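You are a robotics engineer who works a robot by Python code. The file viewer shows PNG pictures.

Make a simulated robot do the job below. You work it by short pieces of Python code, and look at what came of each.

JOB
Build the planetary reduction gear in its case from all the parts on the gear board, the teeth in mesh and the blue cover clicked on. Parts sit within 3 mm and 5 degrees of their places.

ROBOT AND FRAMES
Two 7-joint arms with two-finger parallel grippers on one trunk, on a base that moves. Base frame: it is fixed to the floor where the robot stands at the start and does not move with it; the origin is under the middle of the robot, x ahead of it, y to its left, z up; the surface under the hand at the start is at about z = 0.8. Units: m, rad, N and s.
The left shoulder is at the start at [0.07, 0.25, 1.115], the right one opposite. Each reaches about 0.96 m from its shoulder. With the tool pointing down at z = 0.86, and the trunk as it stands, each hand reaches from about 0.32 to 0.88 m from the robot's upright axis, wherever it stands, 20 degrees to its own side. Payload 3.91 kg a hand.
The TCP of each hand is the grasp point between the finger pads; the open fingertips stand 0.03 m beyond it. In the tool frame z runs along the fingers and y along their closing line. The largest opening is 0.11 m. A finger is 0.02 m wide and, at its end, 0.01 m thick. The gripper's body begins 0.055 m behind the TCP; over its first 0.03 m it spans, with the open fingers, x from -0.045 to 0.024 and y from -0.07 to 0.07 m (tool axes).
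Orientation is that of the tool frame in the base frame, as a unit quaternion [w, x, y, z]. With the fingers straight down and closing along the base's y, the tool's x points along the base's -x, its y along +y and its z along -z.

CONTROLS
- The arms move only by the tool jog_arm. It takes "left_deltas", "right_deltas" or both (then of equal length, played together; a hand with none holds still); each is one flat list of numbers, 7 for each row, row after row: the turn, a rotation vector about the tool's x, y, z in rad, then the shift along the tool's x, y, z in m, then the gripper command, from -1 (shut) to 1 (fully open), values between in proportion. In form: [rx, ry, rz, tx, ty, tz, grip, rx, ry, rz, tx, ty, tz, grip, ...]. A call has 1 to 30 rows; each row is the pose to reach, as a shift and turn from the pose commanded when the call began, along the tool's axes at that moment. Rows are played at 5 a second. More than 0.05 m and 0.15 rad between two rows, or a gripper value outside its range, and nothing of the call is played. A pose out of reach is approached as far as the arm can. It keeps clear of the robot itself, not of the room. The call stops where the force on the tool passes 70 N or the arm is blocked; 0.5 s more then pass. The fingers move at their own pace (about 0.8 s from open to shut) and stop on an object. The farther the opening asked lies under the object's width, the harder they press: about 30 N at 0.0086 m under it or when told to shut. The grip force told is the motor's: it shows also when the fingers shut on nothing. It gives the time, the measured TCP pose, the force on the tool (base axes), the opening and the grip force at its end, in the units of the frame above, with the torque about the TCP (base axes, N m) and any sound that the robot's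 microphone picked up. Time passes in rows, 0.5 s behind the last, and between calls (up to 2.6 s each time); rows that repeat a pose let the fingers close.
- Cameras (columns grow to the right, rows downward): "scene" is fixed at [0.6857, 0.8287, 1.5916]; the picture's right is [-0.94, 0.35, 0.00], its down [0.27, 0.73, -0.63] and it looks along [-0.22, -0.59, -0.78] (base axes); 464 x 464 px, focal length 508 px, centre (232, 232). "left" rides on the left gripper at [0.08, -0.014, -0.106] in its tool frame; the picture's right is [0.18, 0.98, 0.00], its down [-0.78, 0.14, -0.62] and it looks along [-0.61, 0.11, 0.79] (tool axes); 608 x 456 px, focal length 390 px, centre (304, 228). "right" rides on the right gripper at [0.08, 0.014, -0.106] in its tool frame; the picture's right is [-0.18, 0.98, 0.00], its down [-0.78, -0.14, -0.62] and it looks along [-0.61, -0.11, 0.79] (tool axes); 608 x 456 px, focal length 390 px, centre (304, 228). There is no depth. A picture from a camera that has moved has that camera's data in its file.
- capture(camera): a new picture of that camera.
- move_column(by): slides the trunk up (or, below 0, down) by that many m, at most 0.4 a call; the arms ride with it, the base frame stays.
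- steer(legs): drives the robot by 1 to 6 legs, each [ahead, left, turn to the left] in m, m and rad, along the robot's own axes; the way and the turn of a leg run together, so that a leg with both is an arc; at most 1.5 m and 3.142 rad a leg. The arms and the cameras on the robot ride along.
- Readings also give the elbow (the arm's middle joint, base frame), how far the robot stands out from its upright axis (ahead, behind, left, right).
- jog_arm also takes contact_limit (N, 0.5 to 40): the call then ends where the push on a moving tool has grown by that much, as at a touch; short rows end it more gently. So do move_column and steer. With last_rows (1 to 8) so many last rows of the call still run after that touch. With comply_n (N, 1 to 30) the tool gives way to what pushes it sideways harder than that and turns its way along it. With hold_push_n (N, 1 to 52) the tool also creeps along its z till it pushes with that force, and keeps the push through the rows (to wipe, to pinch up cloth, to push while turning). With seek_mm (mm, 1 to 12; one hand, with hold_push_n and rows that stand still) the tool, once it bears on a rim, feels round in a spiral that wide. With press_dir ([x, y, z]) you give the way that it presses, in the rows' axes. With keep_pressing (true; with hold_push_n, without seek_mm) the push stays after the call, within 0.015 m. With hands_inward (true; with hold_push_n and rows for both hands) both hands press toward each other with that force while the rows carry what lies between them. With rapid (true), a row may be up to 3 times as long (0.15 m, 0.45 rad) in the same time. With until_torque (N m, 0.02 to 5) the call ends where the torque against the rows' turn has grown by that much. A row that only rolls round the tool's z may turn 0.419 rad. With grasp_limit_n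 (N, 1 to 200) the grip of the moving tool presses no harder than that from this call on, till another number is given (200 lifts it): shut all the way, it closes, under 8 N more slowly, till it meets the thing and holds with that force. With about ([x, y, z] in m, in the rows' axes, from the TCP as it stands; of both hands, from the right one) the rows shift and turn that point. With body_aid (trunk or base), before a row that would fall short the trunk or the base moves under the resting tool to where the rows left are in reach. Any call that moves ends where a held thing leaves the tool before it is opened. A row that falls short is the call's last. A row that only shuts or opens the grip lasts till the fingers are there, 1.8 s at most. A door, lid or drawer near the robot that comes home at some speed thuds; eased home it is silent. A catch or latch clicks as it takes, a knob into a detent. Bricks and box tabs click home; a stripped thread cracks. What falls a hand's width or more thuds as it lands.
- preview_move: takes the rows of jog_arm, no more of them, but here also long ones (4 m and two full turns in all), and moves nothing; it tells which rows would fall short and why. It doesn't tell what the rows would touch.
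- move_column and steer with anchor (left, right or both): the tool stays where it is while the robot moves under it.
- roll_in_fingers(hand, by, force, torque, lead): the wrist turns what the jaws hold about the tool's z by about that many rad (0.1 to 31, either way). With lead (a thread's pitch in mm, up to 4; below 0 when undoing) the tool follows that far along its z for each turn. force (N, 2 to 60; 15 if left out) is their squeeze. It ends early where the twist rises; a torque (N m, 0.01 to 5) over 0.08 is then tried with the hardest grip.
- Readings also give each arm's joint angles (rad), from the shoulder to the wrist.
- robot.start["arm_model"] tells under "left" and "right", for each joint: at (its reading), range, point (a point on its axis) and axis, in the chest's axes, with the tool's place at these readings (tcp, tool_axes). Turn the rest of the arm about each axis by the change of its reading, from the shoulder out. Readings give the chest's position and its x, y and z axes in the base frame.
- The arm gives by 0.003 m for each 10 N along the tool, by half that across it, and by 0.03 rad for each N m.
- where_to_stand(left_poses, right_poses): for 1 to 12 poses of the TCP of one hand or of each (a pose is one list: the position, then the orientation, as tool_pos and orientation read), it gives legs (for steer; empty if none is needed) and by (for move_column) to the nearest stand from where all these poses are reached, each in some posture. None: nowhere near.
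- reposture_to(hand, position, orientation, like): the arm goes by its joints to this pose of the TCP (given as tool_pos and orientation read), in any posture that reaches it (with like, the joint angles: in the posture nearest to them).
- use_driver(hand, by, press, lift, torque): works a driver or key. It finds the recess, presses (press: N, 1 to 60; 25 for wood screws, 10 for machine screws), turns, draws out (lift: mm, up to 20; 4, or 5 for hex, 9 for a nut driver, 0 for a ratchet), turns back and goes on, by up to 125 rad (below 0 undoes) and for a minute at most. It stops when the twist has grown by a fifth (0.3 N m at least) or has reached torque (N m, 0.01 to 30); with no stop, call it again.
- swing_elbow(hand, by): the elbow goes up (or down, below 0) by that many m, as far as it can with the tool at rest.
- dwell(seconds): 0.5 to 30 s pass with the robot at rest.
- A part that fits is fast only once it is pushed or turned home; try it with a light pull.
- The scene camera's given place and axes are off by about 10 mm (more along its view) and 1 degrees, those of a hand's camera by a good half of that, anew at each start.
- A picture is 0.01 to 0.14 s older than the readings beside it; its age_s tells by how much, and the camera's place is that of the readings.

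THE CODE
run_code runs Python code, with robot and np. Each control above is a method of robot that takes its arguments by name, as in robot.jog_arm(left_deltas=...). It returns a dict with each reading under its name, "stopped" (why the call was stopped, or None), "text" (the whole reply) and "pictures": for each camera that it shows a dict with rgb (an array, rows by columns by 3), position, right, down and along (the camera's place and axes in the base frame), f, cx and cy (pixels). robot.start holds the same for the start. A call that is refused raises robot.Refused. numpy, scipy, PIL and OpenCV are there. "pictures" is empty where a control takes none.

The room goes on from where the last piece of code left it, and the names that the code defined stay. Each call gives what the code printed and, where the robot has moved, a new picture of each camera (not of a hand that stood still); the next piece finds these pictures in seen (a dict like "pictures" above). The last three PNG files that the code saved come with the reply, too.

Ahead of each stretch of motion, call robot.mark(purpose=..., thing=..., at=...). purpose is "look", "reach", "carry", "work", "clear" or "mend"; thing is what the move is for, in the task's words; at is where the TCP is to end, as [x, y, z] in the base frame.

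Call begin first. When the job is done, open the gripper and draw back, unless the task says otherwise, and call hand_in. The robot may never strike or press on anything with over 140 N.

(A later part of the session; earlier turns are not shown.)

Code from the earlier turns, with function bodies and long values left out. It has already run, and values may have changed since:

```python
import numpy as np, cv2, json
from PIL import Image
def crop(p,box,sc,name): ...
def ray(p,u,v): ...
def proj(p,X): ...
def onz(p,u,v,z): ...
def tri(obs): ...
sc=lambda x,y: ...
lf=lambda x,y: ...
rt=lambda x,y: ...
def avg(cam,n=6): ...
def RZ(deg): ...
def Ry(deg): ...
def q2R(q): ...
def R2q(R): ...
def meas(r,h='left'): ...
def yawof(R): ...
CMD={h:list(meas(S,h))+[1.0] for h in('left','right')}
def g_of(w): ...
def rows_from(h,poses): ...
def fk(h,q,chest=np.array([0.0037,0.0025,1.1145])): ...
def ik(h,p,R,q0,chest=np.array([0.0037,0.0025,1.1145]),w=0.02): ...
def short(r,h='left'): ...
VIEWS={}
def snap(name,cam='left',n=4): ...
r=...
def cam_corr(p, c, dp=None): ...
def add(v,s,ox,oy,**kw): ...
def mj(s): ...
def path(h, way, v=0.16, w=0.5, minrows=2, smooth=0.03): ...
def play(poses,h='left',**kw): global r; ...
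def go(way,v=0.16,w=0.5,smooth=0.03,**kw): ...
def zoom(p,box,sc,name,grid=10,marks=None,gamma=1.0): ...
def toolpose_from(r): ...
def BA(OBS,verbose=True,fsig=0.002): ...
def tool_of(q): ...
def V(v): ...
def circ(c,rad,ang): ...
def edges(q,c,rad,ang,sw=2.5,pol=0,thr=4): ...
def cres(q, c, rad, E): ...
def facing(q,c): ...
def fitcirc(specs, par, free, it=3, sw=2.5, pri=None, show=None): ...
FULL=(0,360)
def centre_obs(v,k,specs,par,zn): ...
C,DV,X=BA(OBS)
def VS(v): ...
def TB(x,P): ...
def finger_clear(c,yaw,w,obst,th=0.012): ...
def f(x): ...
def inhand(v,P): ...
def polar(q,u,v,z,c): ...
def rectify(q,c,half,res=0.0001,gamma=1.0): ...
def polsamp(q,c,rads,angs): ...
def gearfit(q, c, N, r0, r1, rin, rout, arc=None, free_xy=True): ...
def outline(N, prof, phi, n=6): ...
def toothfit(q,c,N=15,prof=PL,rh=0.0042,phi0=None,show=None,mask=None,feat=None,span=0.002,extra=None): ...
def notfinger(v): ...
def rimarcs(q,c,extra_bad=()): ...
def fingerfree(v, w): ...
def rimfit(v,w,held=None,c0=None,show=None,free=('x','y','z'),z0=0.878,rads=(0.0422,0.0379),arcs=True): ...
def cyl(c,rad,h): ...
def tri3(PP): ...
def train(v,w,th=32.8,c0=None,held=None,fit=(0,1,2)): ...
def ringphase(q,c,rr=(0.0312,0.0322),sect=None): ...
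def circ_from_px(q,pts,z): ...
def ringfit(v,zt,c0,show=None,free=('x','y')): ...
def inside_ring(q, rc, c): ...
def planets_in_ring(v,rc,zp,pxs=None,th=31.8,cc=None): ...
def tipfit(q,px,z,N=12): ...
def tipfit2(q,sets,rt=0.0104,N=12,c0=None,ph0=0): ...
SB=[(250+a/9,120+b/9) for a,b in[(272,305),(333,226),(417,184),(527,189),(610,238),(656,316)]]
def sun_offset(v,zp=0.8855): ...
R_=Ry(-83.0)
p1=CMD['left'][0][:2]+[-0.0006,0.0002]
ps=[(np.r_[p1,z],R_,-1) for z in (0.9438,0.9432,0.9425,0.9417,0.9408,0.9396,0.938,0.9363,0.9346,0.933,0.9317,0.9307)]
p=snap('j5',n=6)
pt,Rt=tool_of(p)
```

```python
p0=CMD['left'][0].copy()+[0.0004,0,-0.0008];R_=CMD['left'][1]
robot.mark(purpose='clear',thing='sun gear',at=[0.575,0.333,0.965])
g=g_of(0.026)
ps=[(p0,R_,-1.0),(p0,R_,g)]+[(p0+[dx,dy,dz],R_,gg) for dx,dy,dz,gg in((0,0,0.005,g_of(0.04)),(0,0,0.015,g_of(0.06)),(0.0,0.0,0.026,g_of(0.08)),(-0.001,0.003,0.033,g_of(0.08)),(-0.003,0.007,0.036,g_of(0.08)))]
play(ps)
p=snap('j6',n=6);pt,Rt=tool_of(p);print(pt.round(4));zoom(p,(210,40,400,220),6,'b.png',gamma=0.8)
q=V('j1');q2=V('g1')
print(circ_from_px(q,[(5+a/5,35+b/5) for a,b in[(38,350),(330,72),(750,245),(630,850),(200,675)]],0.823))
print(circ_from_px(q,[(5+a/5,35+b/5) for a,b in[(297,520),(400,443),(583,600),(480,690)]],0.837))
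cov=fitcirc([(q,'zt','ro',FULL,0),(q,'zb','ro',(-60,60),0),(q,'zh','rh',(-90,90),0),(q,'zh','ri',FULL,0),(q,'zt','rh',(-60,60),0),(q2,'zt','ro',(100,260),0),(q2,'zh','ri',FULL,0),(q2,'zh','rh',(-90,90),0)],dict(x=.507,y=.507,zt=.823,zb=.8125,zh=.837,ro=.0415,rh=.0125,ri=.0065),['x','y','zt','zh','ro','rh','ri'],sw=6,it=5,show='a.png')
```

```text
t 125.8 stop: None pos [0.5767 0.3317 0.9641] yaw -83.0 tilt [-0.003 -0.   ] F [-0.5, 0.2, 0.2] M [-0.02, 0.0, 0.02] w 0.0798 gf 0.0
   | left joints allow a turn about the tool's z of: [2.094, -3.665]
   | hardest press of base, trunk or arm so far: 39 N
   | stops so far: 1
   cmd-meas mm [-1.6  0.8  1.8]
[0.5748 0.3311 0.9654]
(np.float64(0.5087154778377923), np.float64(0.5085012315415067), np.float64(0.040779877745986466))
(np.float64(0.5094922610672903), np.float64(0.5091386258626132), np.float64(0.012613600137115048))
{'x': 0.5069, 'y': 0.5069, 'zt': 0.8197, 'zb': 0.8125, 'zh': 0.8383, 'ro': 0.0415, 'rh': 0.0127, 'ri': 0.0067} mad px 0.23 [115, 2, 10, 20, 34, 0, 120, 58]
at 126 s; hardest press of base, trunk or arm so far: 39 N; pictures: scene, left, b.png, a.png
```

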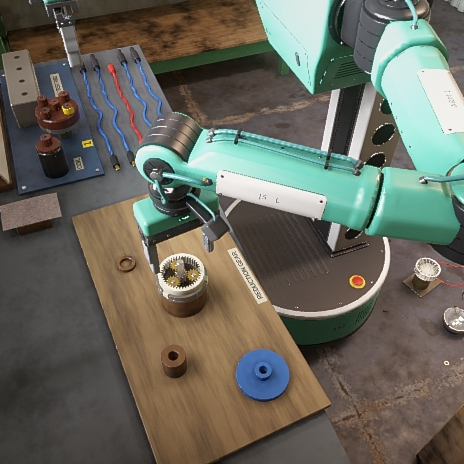

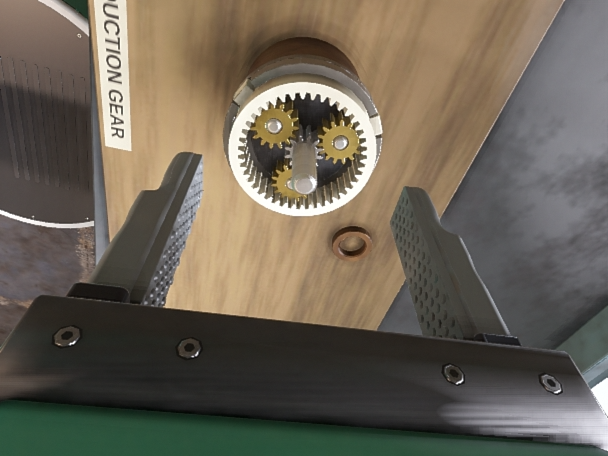

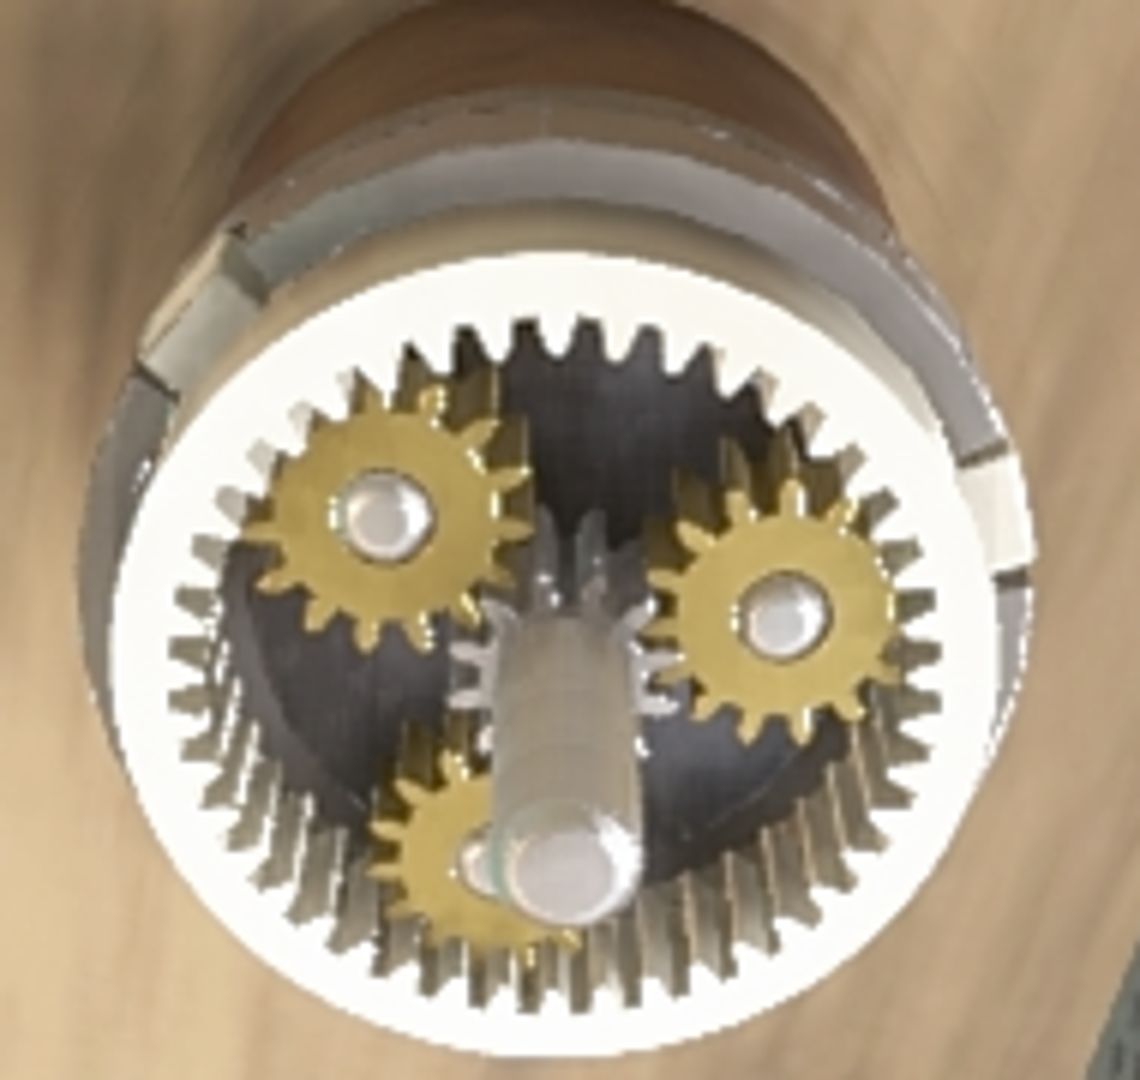

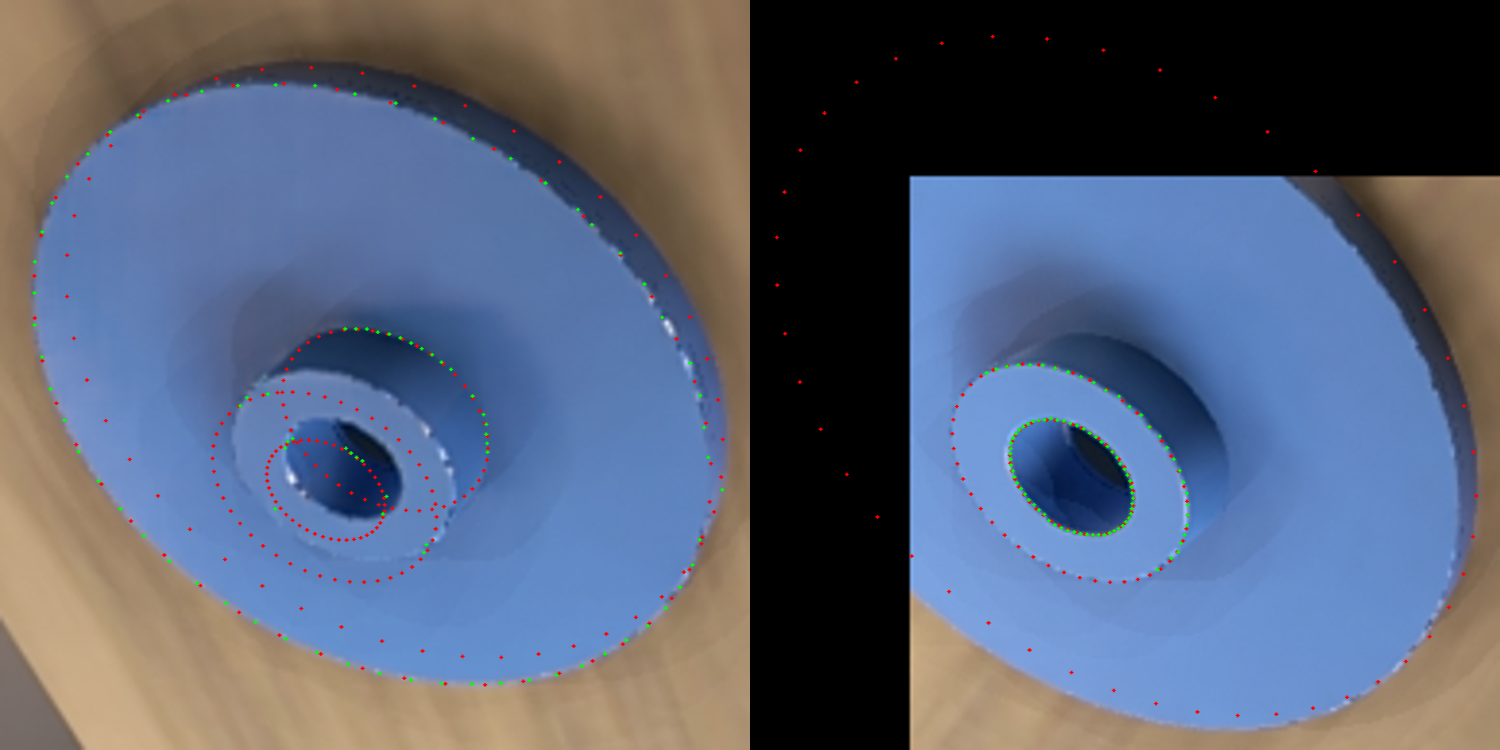

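```python
q=V('j6');rc6=ringfit('j6',0.8915,[0.577,0.3255],free=('x','y'))
for z in(0.916,0.918,0.920): print(z,(onz(q,210+571/6,40+874/6,z)[:2]-rc6[:2])*1000)
robot.mark(purpose='reach',thing='blue cover',at=[0.509,0.5087,0.854])
g=g_of(0.042)
go([((0.55,0.40,0.965),Ry(-83),g_of(0.06)),((0.511,0.502,0.92),Ry(-83),g),((0.509,0.5087,0.882),Ry(-83),g)],v=0.13,smooth=0.02)
p=snap('k1');pt,Rt=tool_of(p);print(pt.round(4));zoom(p,(190,50,420,270),5,'b.png',gamma=0.8)
```

```text
{'x': 0.5768, 'y': 0.3241, 'zt': 0.8915, 'ro': 0.0376} mad px 0.19 [86]
{'x': 0.5768, 'y': 0.3241, 'zt': 0.8915, 'ro': 0.0376} mad px 0.24 [86]
0.916 [ 1.69986869 -1.54517894]
0.918 [ 1.30876967 -0.36236818]
0.92 [0.91767065 0.82044259]
t 128.6 stop: None pos [0.5088 0.5094 0.8826] yaw -83.1 tilt [-0.003 -0.   ] F [0.5, -0.2, -0.2] M [-0.03, 0.0, 0.01] w 0.0417 gf 0.0
   | left joints allow a turn about the tool's z of: [1.745, -4.189]
   | hardest press of base, trunk or arm so far: 39 N
   | stops so far: 1
   cmd-meas mm [ 0.2 -0.7 -0.6]
[0.51   0.5086 0.8853]
at 129 s; hardest press of base, trunk or arm so far: 39 N; pictures: scene, left, b.png
```

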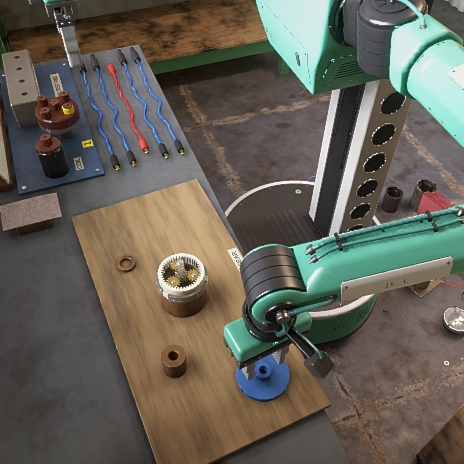

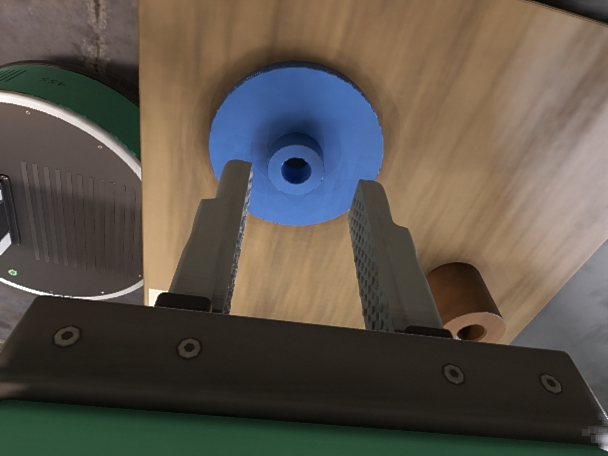

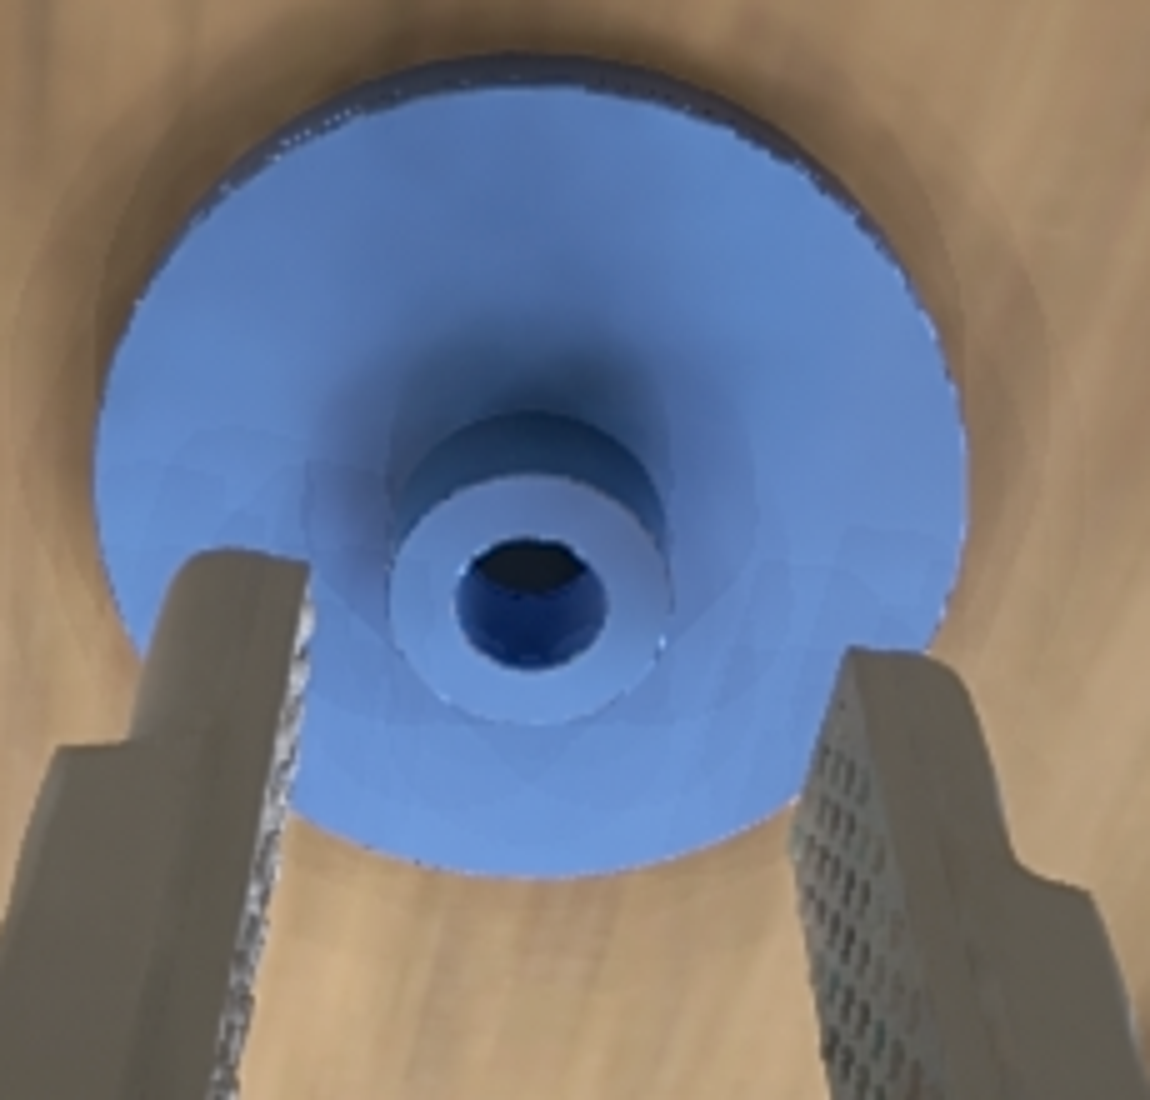

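```python
DV['k1']=np.array([0,0,0,-0.0007,0.0003,-0.0022]);DV['j1']=np.array([0,0,0,-0.0003,-0.0005,0.0010])
q=V('k1');q1=V('j1')
px=lambda L:[(190+a/5,50+b/5) for a,b in L]
a=circ_from_px(q,px([(95,470),(530,85),(968,490),(530,880)]),0.823);b=circ_from_px(q,px([(456,603),(532,538),(608,603),(532,670)]),0.836);print(a,b)
cov=fitcirc([(q,'zt','ro',[(-100,100),(150,210)],0),(q,'zb','ro',(-45,45),0),(q,'zh','rh',(-70,70),0),(q,'zh','ri',FULL,0),(q,'zt','rh',(-60,60),0)],dict(x=a[0],y=a[1],zt=.823,zb=.8125,zh=.8365,ro=a[2],rh=.0125,ri=b[2]),['x','y','zt','zh','ro','rh','ri'],sw=3,it=4,show='a.png')
cov1=fitcirc([(q1,'zt','ro',FULL,0),(q1,'zb','ro',(-45,45),0),(q1,'zh','rh',(-70,70),0),(q1,'zh','ri',FULL,0),(q1,'zt','rh',(-60,60),0)],dict(cov,x=.5083,y=.5083),['x','y','zt','zh','ro','rh','ri'],sw=3,it=4,show='b.png')
```

```text
(np.float64(0.5065223819249274), np.float64(0.5076699139389379), np.float64(0.0409969812545565)) (np.float64(0.5065492112046264), np.float64(0.5077586539747172), np.float64(0.006755914620894707))
{'x': 0.5065, 'y': 0.5076, 'zt': 0.8229, 'zb': 0.8125, 'zh': 0.8359, 'ro': 0.0409, 'rh': 0.0127, 'ri': 0.0067} mad px 0.13 [87, 30, 45, 120, 40]
{'x': 0.5076, 'y': 0.5071, 'zt': 0.8225, 'zb': 0.8125, 'zh': 0.8353, 'ro': 0.0411, 'rh': 0.0128, 'ri': 0.0067} mad px 0.13 [116, 30, 45, 118, 36]
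at 129 s; hardest press of base, trunk or arm so far: 39 N; pictures: a.png, b.png
```

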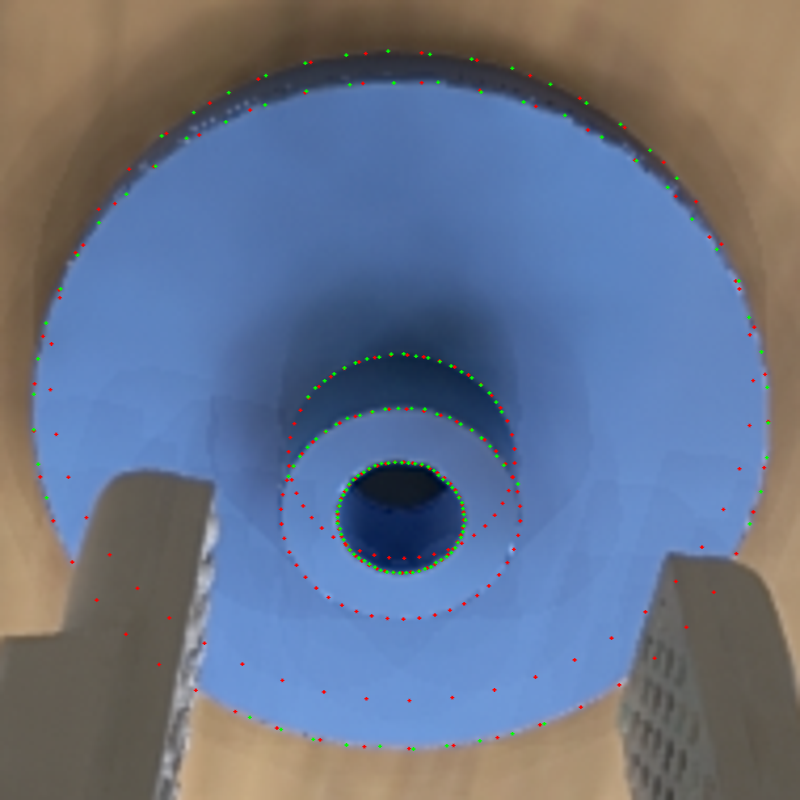

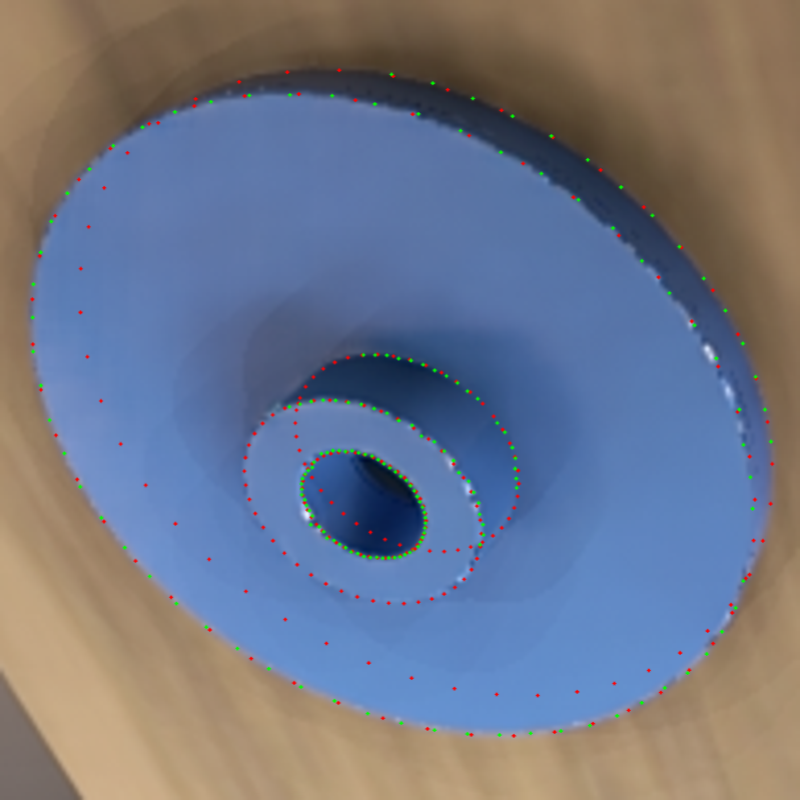

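```python
pg=np.array([0.5068,0.5072,0.854]);R_=Ry(-83)
ps=path('left',[(pg,R_,g_of(0.036))],v=0.05)
ps+=[(pg,R_,-1.0)]
play(ps)
p=snap('k2');pt,Rt=tool_of(p);print(pt.round(4))
def coverfit(v,show=None,dz=0.0312):
    q=V(v);pt,Rt=tool_of(VIEWS[v]);P=dict(x=pt[0],y=pt[1],zt=pt[2]-dz,ro=.041,ri=.0067,rh=.0127)
    sp=[(q,'zt','ro',[(-85,85),(160,200)],0),(q,lambda P:P['zt']+0.013,'ri',FULL,0)]
    P=fitcirc(sp,P,['x','y'],sw=5,it=3)
    P=fitcirc(sp,P,['x','y','zt'],sw=2,it=3,show=show)
    c=np.array([P['x'],P['y'],P['zt']]);print('in hand',inhand(v,c).round(4));return c
cc_=coverfit('k2','a.png');COVH=inhand('k2',cc_)
if 0.022<r['left_grip_width']<0.027:
    robot.mark(purpose='carry',thing='blue cover',at=[0.5775,0.3252,0.9255])
    tgt=np.array([0.5778,0.3252])-(R_@COVH)[:2];print(tgt)
    go([((0.507,0.506,0.915),R_,-1),((0.522,0.465,0.975),R_,-1),((tgt[0]-0.006,tgt[1]+0.016,0.987),R_,-1),((tgt[0],tgt[1],0.978),R_,-1),((tgt[0],tgt[1],0.962),R_,-1)],v=0.10,smooth=0.015)
    p=snap('k3');pt,Rt=tool_of(p);print(pt.round(4));zoom(p,(180,20,430,290),4.5,'b.png',gamma=0.8)
```

```text
t 130.3 stop: None pos [0.5057 0.5082 0.8533] yaw -83.0 tilt [ 0.006 -0.002] F [0.2, 0.1, 1.1] M [-0.07, -0.03, 0.04] w 0.0248 gf 30.0
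   | left joints allow a turn about the tool's z of: [1.745, -4.189]
   | hardest press of base, trunk or arm so far: 39 N
   | stops so far: 1
   cmd-meas mm [ 1.1 -1.   0.7]
[0.5071 0.5069 0.8527]
{'x': 0.5071, 'y': 0.5065, 'zt': 0.8215, 'ro': 0.041, 'ri': 0.0067, 'rh': 0.0127} mad px 0.32 [68, 119]
{'x': 0.507, 'y': 0.5068, 'zt': 0.8221, 'ro': 0.041, 'ri': 0.0067, 'rh': 0.0127} mad px 0.25 [68, 120]
in hand [ 0.     -0.0003  0.0306]
[0.57807417 0.32521829]
t 134.7 stop: None pos [0.5789 0.3245 0.9629] yaw -83.1 tilt [0.006 0.   ] F [-0.5, 0.3, -0.9] M [-0.02, 0.0, 0.03] w 0.0247 gf 30.3
   | left joints allow a turn about the tool's z of: [2.094, -3.665]
   | hardest press of base, trunk or arm so far: 39 N
   | stops so far: 1
   cmd-meas mm [-0.8  0.7 -0.9]
[0.5778 0.3235 0.9637]
at 135 s; hardest press of base, trunk or arm so far: 39 N; pictures: scene, left, a.png, b.png
```

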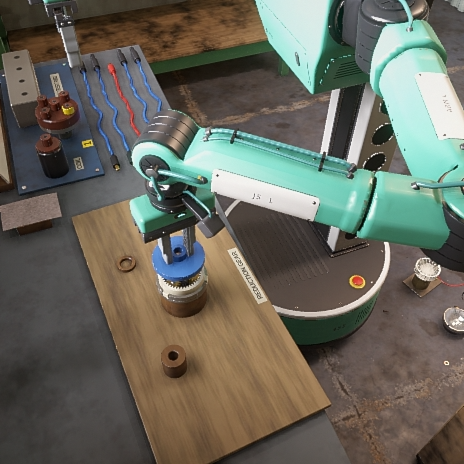

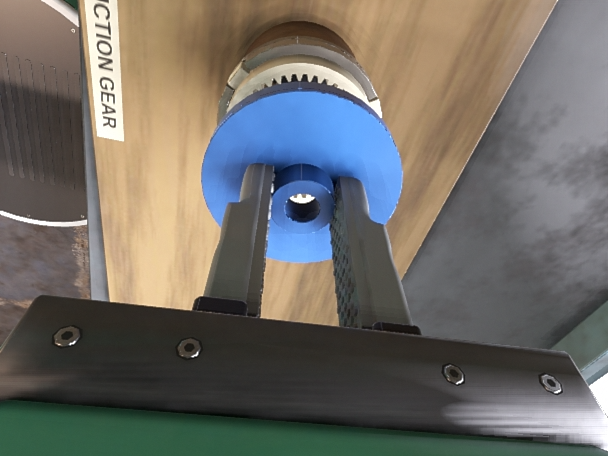

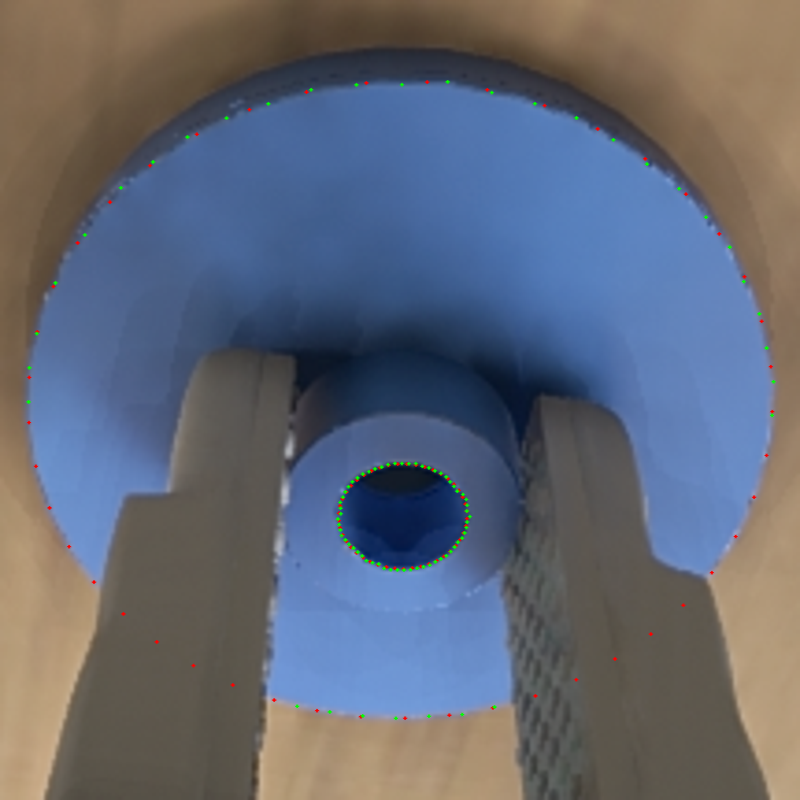

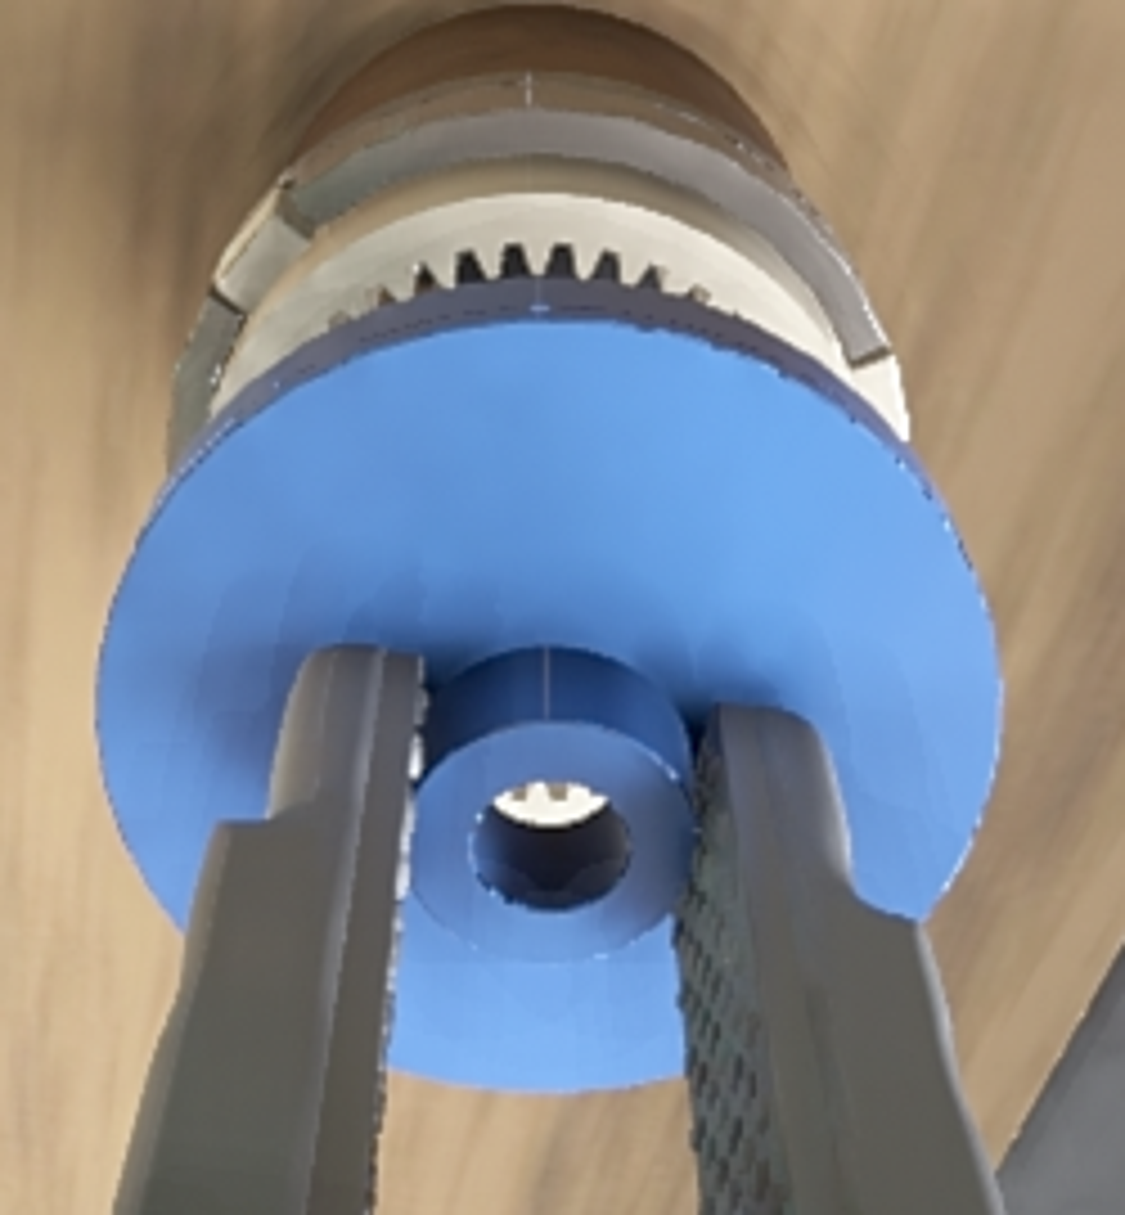

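```python
def cover_vs_ring(v,zr=0.8915,arc=(-55,55)):
    cc_=coverfit(v);q=V(v);P=dict(x=.5772,y=.3252,zt=zr,ro=.0376)
    for sw in(4,2): P=fitcirc([(q,'zt','ro',[arc],0)],P,['x','y'],sw=sw,it=3)
    d=np.array([P['x'],P['y']])-cc_[:2];print('ring - cover',(d*1000).round(2));return d
d=cover_vs_ring('k3',0.892)
cr=rimfit('k3',0.0247,cyl(coverfit('k3'),0.041,0.0104),c0=[0.5772,0.3252],z0=0.8795,show='a.png')
if np.linalg.norm(d)<0.003:
    p1=np.array([0.5778,0.3250])+0.0003*np.array([1,0])
    p1=(p1+CMD['left'][0][:2]+d*0.7)/2;print(p1)
    ps=[(np.r_[p1,z],R_,-1) for z in (0.9605,0.958,0.9555,0.9535,0.9515,0.9495,0.947,0.944,0.941,0.938,0.936,0.9345)]
    play(ps,contact_limit=6)
    p=snap('k4');pt,Rt=tool_of(p);print(pt.round(4));zoom(p,(180,20,430,290),4.5,'b.png',gamma=0.8)
```

```text
{'x': 0.5778, 'y': 0.3232, 'zt': 0.9325, 'ro': 0.041, 'ri': 0.0067, 'rh': 0.0127} mad px 0.41 [68, 115]
{'x': 0.5777, 'y': 0.3235, 'zt': 0.9331, 'ro': 0.041, 'ri': 0.0067, 'rh': 0.0127} mad px 0.27 [68, 110]
in hand [ 0.0001 -0.0003  0.0306]
{'x': 0.5765, 'y': 0.3247, 'zt': 0.892, 'ro': 0.0376} mad px 0.07 [31]
{'x': 0.5765, 'y': 0.3247, 'zt': 0.892, 'ro': 0.0376} mad px 0.02 [31]
ring - cover [-1.22  1.11]
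{'x': 0.5778, 'y': 0.3232, 'zt': 0.9325, 'ro': 0.041, 'ri': 0.0067, 'rh': 0.0127} mad px 0.41 [68, 115]
{'x': 0.5777, 'y': 0.3235, 'zt': 0.9331, 'ro': 0.041, 'ri': 0.0067, 'rh': 0.0127} mad px 0.27 [68, 110]
in hand [ 0.0001 -0.0003  0.0306]
rim [0.5766 0.3248 0.8795] mad 0.35 [73, 61]
[0.57765979 0.32549624]
t 137.6 stop: None pos [0.5772 0.326  0.9339] yaw -83.1 tilt [0.006 0.   ] F [-0.6, 0.5, 0.0] M [-0.01, 0.02, 0.03] w 0.0247 gf 29.8
   | left joints allow a turn about the tool's z of: [2.094, -3.665]
   | hardest press of base, trunk or arm so far: 39 N
   | stops so far: 1
   cmd-meas mm [ 0.5 -0.5  0.6]
[0.5769 0.325  0.936 ]
at 138 s; hardest press of base, trunk or arm so far: 39 N; pictures: scene, left, a.png, b.png
```

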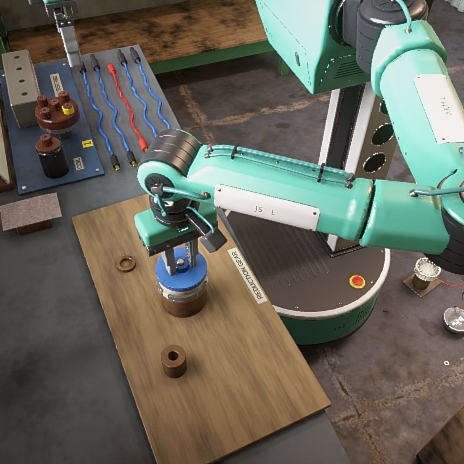

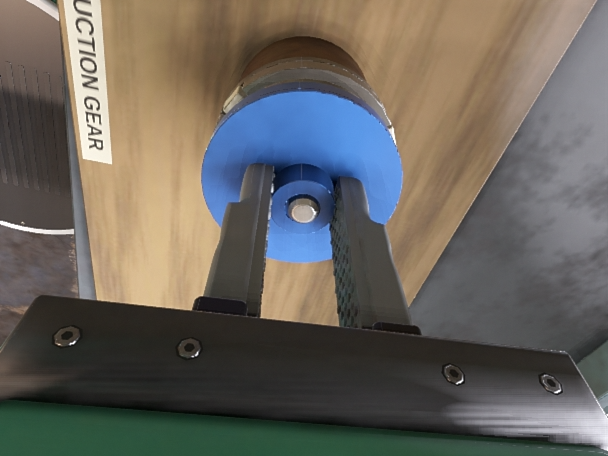

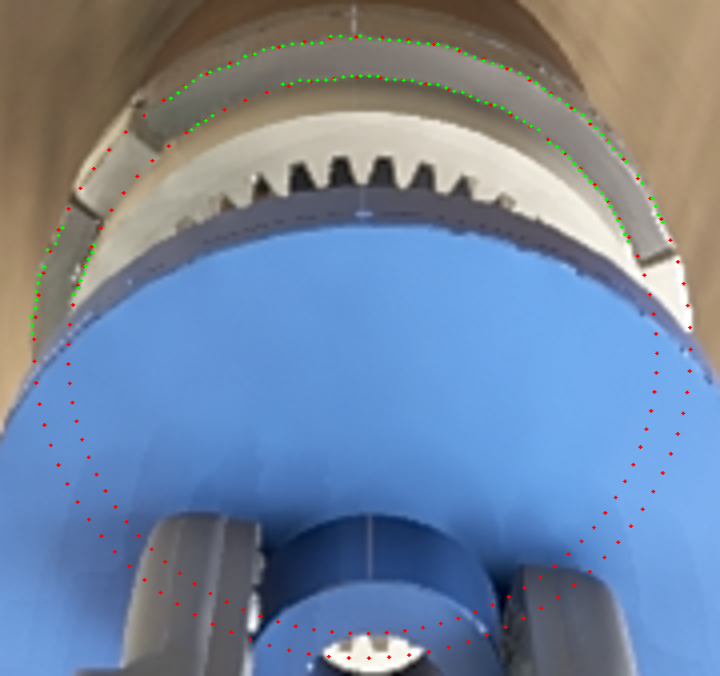

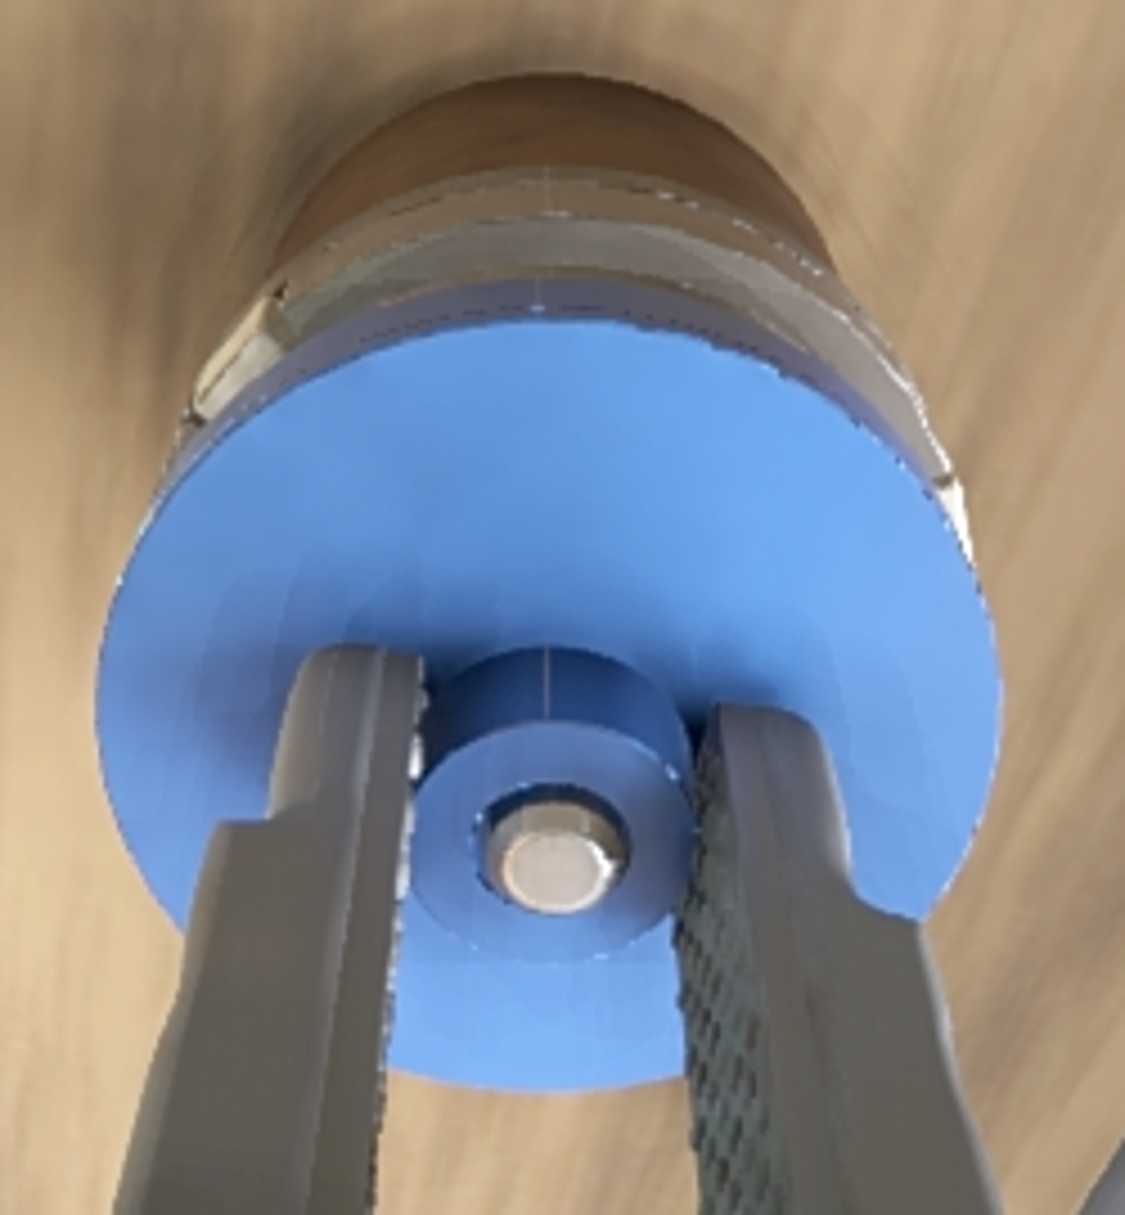

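```python
cc_=coverfit('k4');q=V('k4')
P=dict(x=.5768,y=.325,z=.8805,ro=.0422)
for sw in(3,1.5): P=fitcirc([(q,'z','ro',[(-55,35)],0)],P,['x','y'],sw=sw,it=3,show='a.png')
d=np.array([P['x'],P['y']])-cc_[:2];print('rim - cover',(d*1000).round(2))
if np.linalg.norm(d)<0.0016:
    robot.mark(purpose='work',thing='blue cover',at=[0.5775,0.3253,0.9255])
    p1=CMD['left'][0][:2]+d*0.6
    ps=[(np.r_[p1,z],R_,-1) for z in (0.9338,0.9328,0.9316,0.9303,0.929,0.9275,0.926,0.9245,0.923,0.9215,0.920)]
    play(ps,contact_limit=15)
    p=snap('k5');pt,Rt=tool_of(p);print(pt.round(4));zoom(p,(180,20,430,290),4.5,'b.png',gamma=0.8)
    coverfit('k5')
```

```text
{'x': 0.5769, 'y': 0.3247, 'zt': 0.9048, 'ro': 0.041, 'ri': 0.0067, 'rh': 0.0127} mad px 0.28 [68, 102]
{'x': 0.5768, 'y': 0.325, 'zt': 0.9053, 'ro': 0.041, 'ri': 0.0067, 'rh': 0.0127} mad px 0.26 [67, 95]
in hand [-0.     -0.0003  0.0307]
{'x': 0.5782, 'y': 0.3247, 'z': 0.8805, 'ro': 0.0422} mad px 0.15 [24]
{'x': 0.5783, 'y': 0.3247, 'z': 0.8805, 'ro': 0.0422} mad px 0.25 [25]
rim - cover [ 1.52 -0.27]
t 140.2 stop: None pos [0.5777 0.3259 0.9251] yaw -83.1 tilt [ 0.006 -0.002] F [-4.6, -1.2, 11.3] M [-0.05, 0.14, 0.0] w 0.0247 gf 29.7
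   | left joints allow a turn about the tool's z of: [2.094, -3.665]
   | heard: snap
   | hardest press of base, trunk or arm so far: 39 N
   | stops so far: 1
   cmd-meas mm [ 0.9 -0.6 -5.1]
[0.5775 0.3253 0.9239]
{'x': 0.5775, 'y': 0.3251, 'zt': 0.8927, 'ro': 0.041, 'ri': 0.0067, 'rh': 0.0127} mad px 0.27 [64, 83]
{'x': 0.5774, 'y': 0.3253, 'zt': 0.8932, 'ro': 0.041, 'ri': 0.0067, 'rh': 0.0127} mad px 0.37 [66, 74]
in hand [ 0.     -0.0002  0.0308]
at 140 s; hardest press of base, trunk or arm so far: 39 N; pictures: scene, left, a.png, b.png
```

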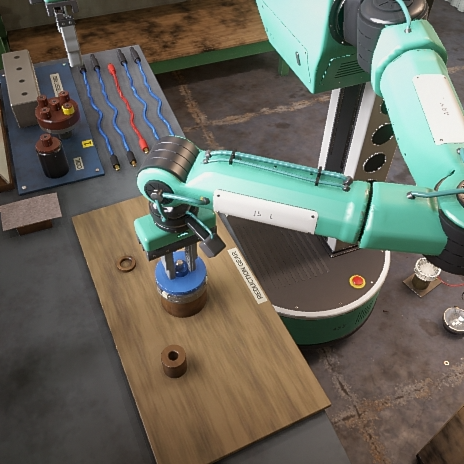

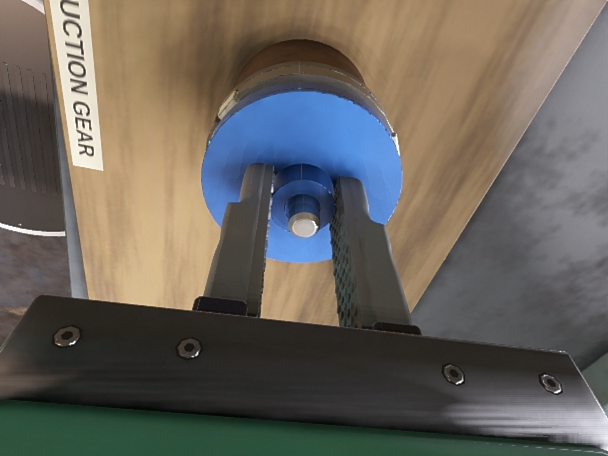

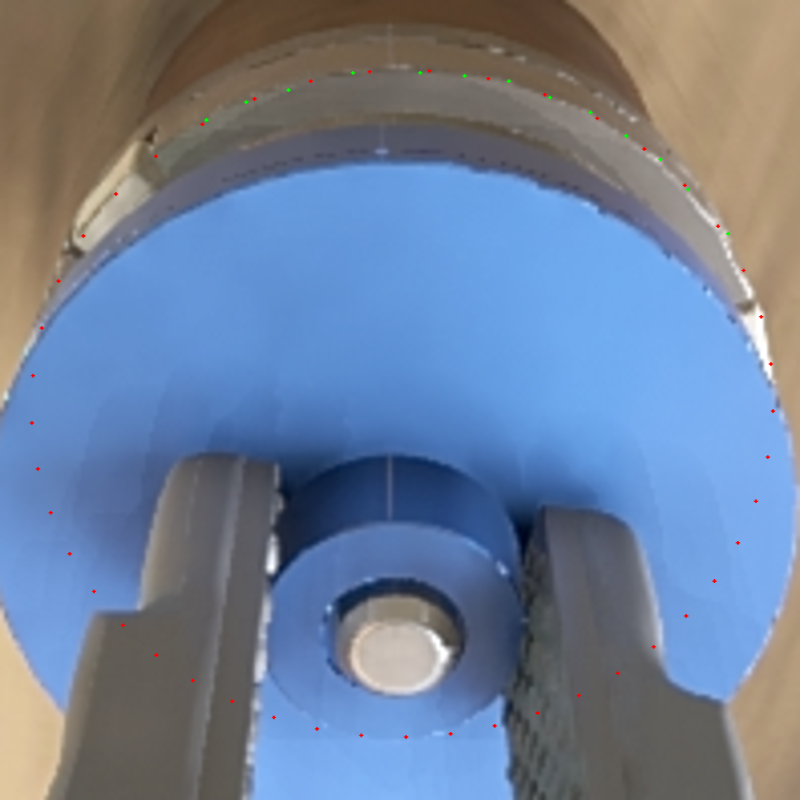

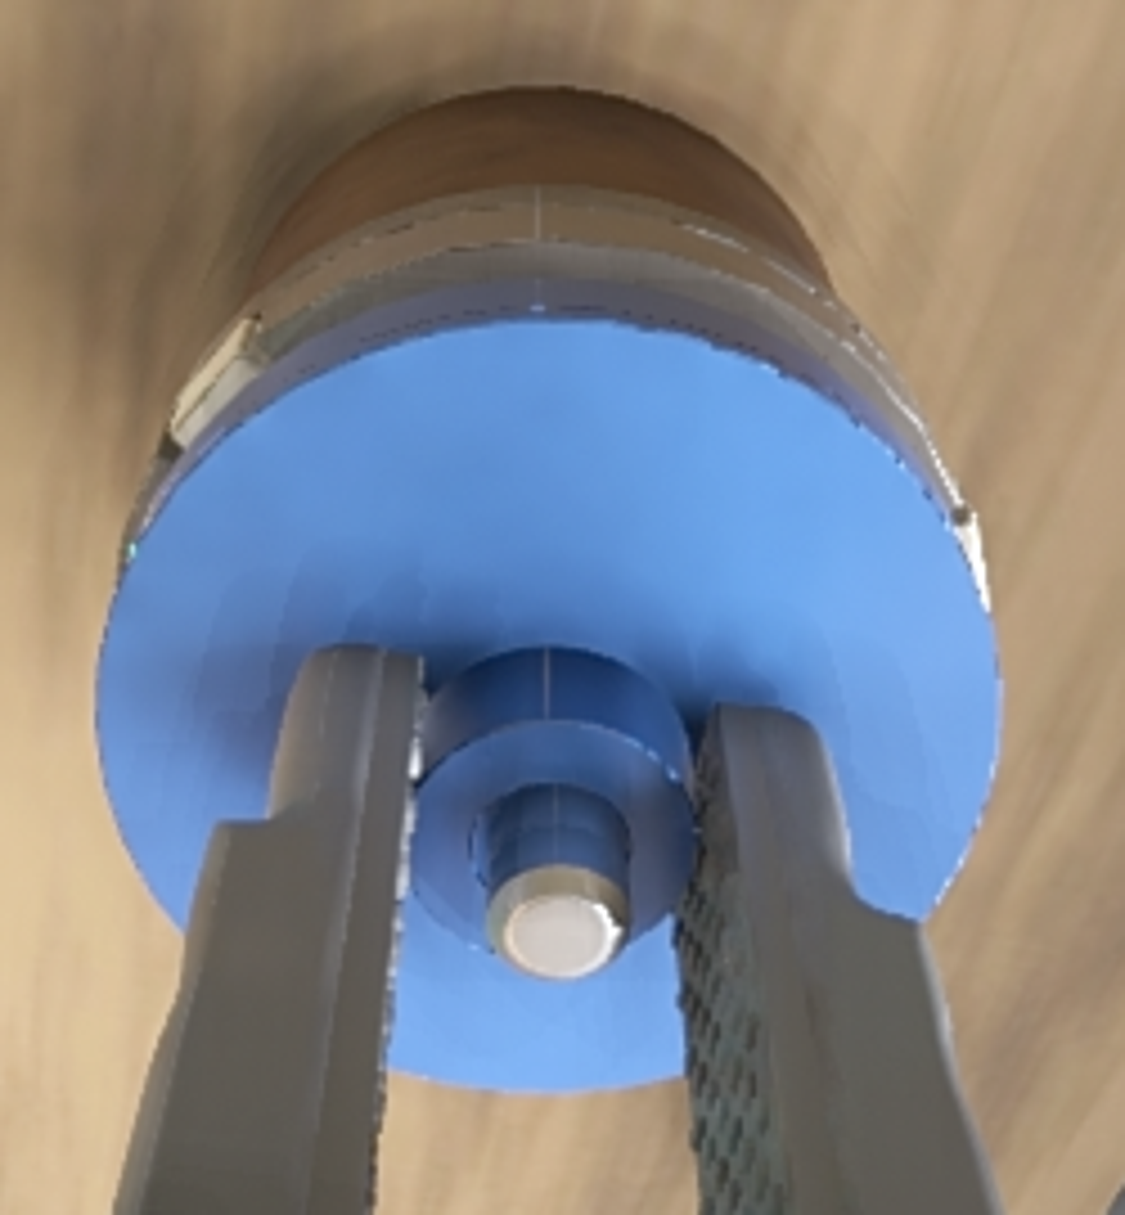

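```python
p1=CMD['left'][0][:2]+[-0.0006,-0.0001]
ps=[(np.r_[p1,z],R_,-1) for z in (0.9185,0.917,0.917,0.917)]
play(ps)
p=snap('k6');print(tool_of(p)[0].round(4))
ps=[(np.r_[p1,z],R_,-1) for z in (0.920,0.923,0.9248,0.926,0.926,0.926)]
play(ps)
p=snap('k7');print(tool_of(p)[0].round(4))
Image.fromarray(np.hstack([zoom(VIEWS[v],(195,45,415,245),3.4,None,gamma=0.8) for v in('k6','k7')])).save('a.png')
```

```text
t 141.1 stop: None pos [0.5777 0.3259 0.9251] yaw -83.1 tilt [ 0.006 -0.002] F [-5.4, -1.8, 16.6] M [-0.06, 0.13, 0.02] w 0.0247 gf 29.9
   | left joints allow a turn about the tool's z of: [2.094, -3.665]
   | hardest press of base, trunk or arm so far: 39 N
   | stops so far: 1
   cmd-meas mm [ 0.3 -0.7 -8.1]
[0.5775 0.3253 0.9239]
t 142.4 stop: None pos [0.5779 0.3256 0.9253] yaw -83.0 tilt [-0.001  0.001] F [-1.0, 1.2, -5.6] M [0.08, 0.02, 0.05] w 0.0247 gf 29.9
   | left joints allow a turn about the tool's z of: [2.094, -3.665]
   | hardest press of base, trunk or arm so far: 39 N
   | stops so far: 1
   cmd-meas mm [ 0.1 -0.4  0.7]
[0.5785 0.3259 0.924 ]
at 142 s; hardest press of base, trunk or arm so far: 39 N; pictures: scene, a.png
```

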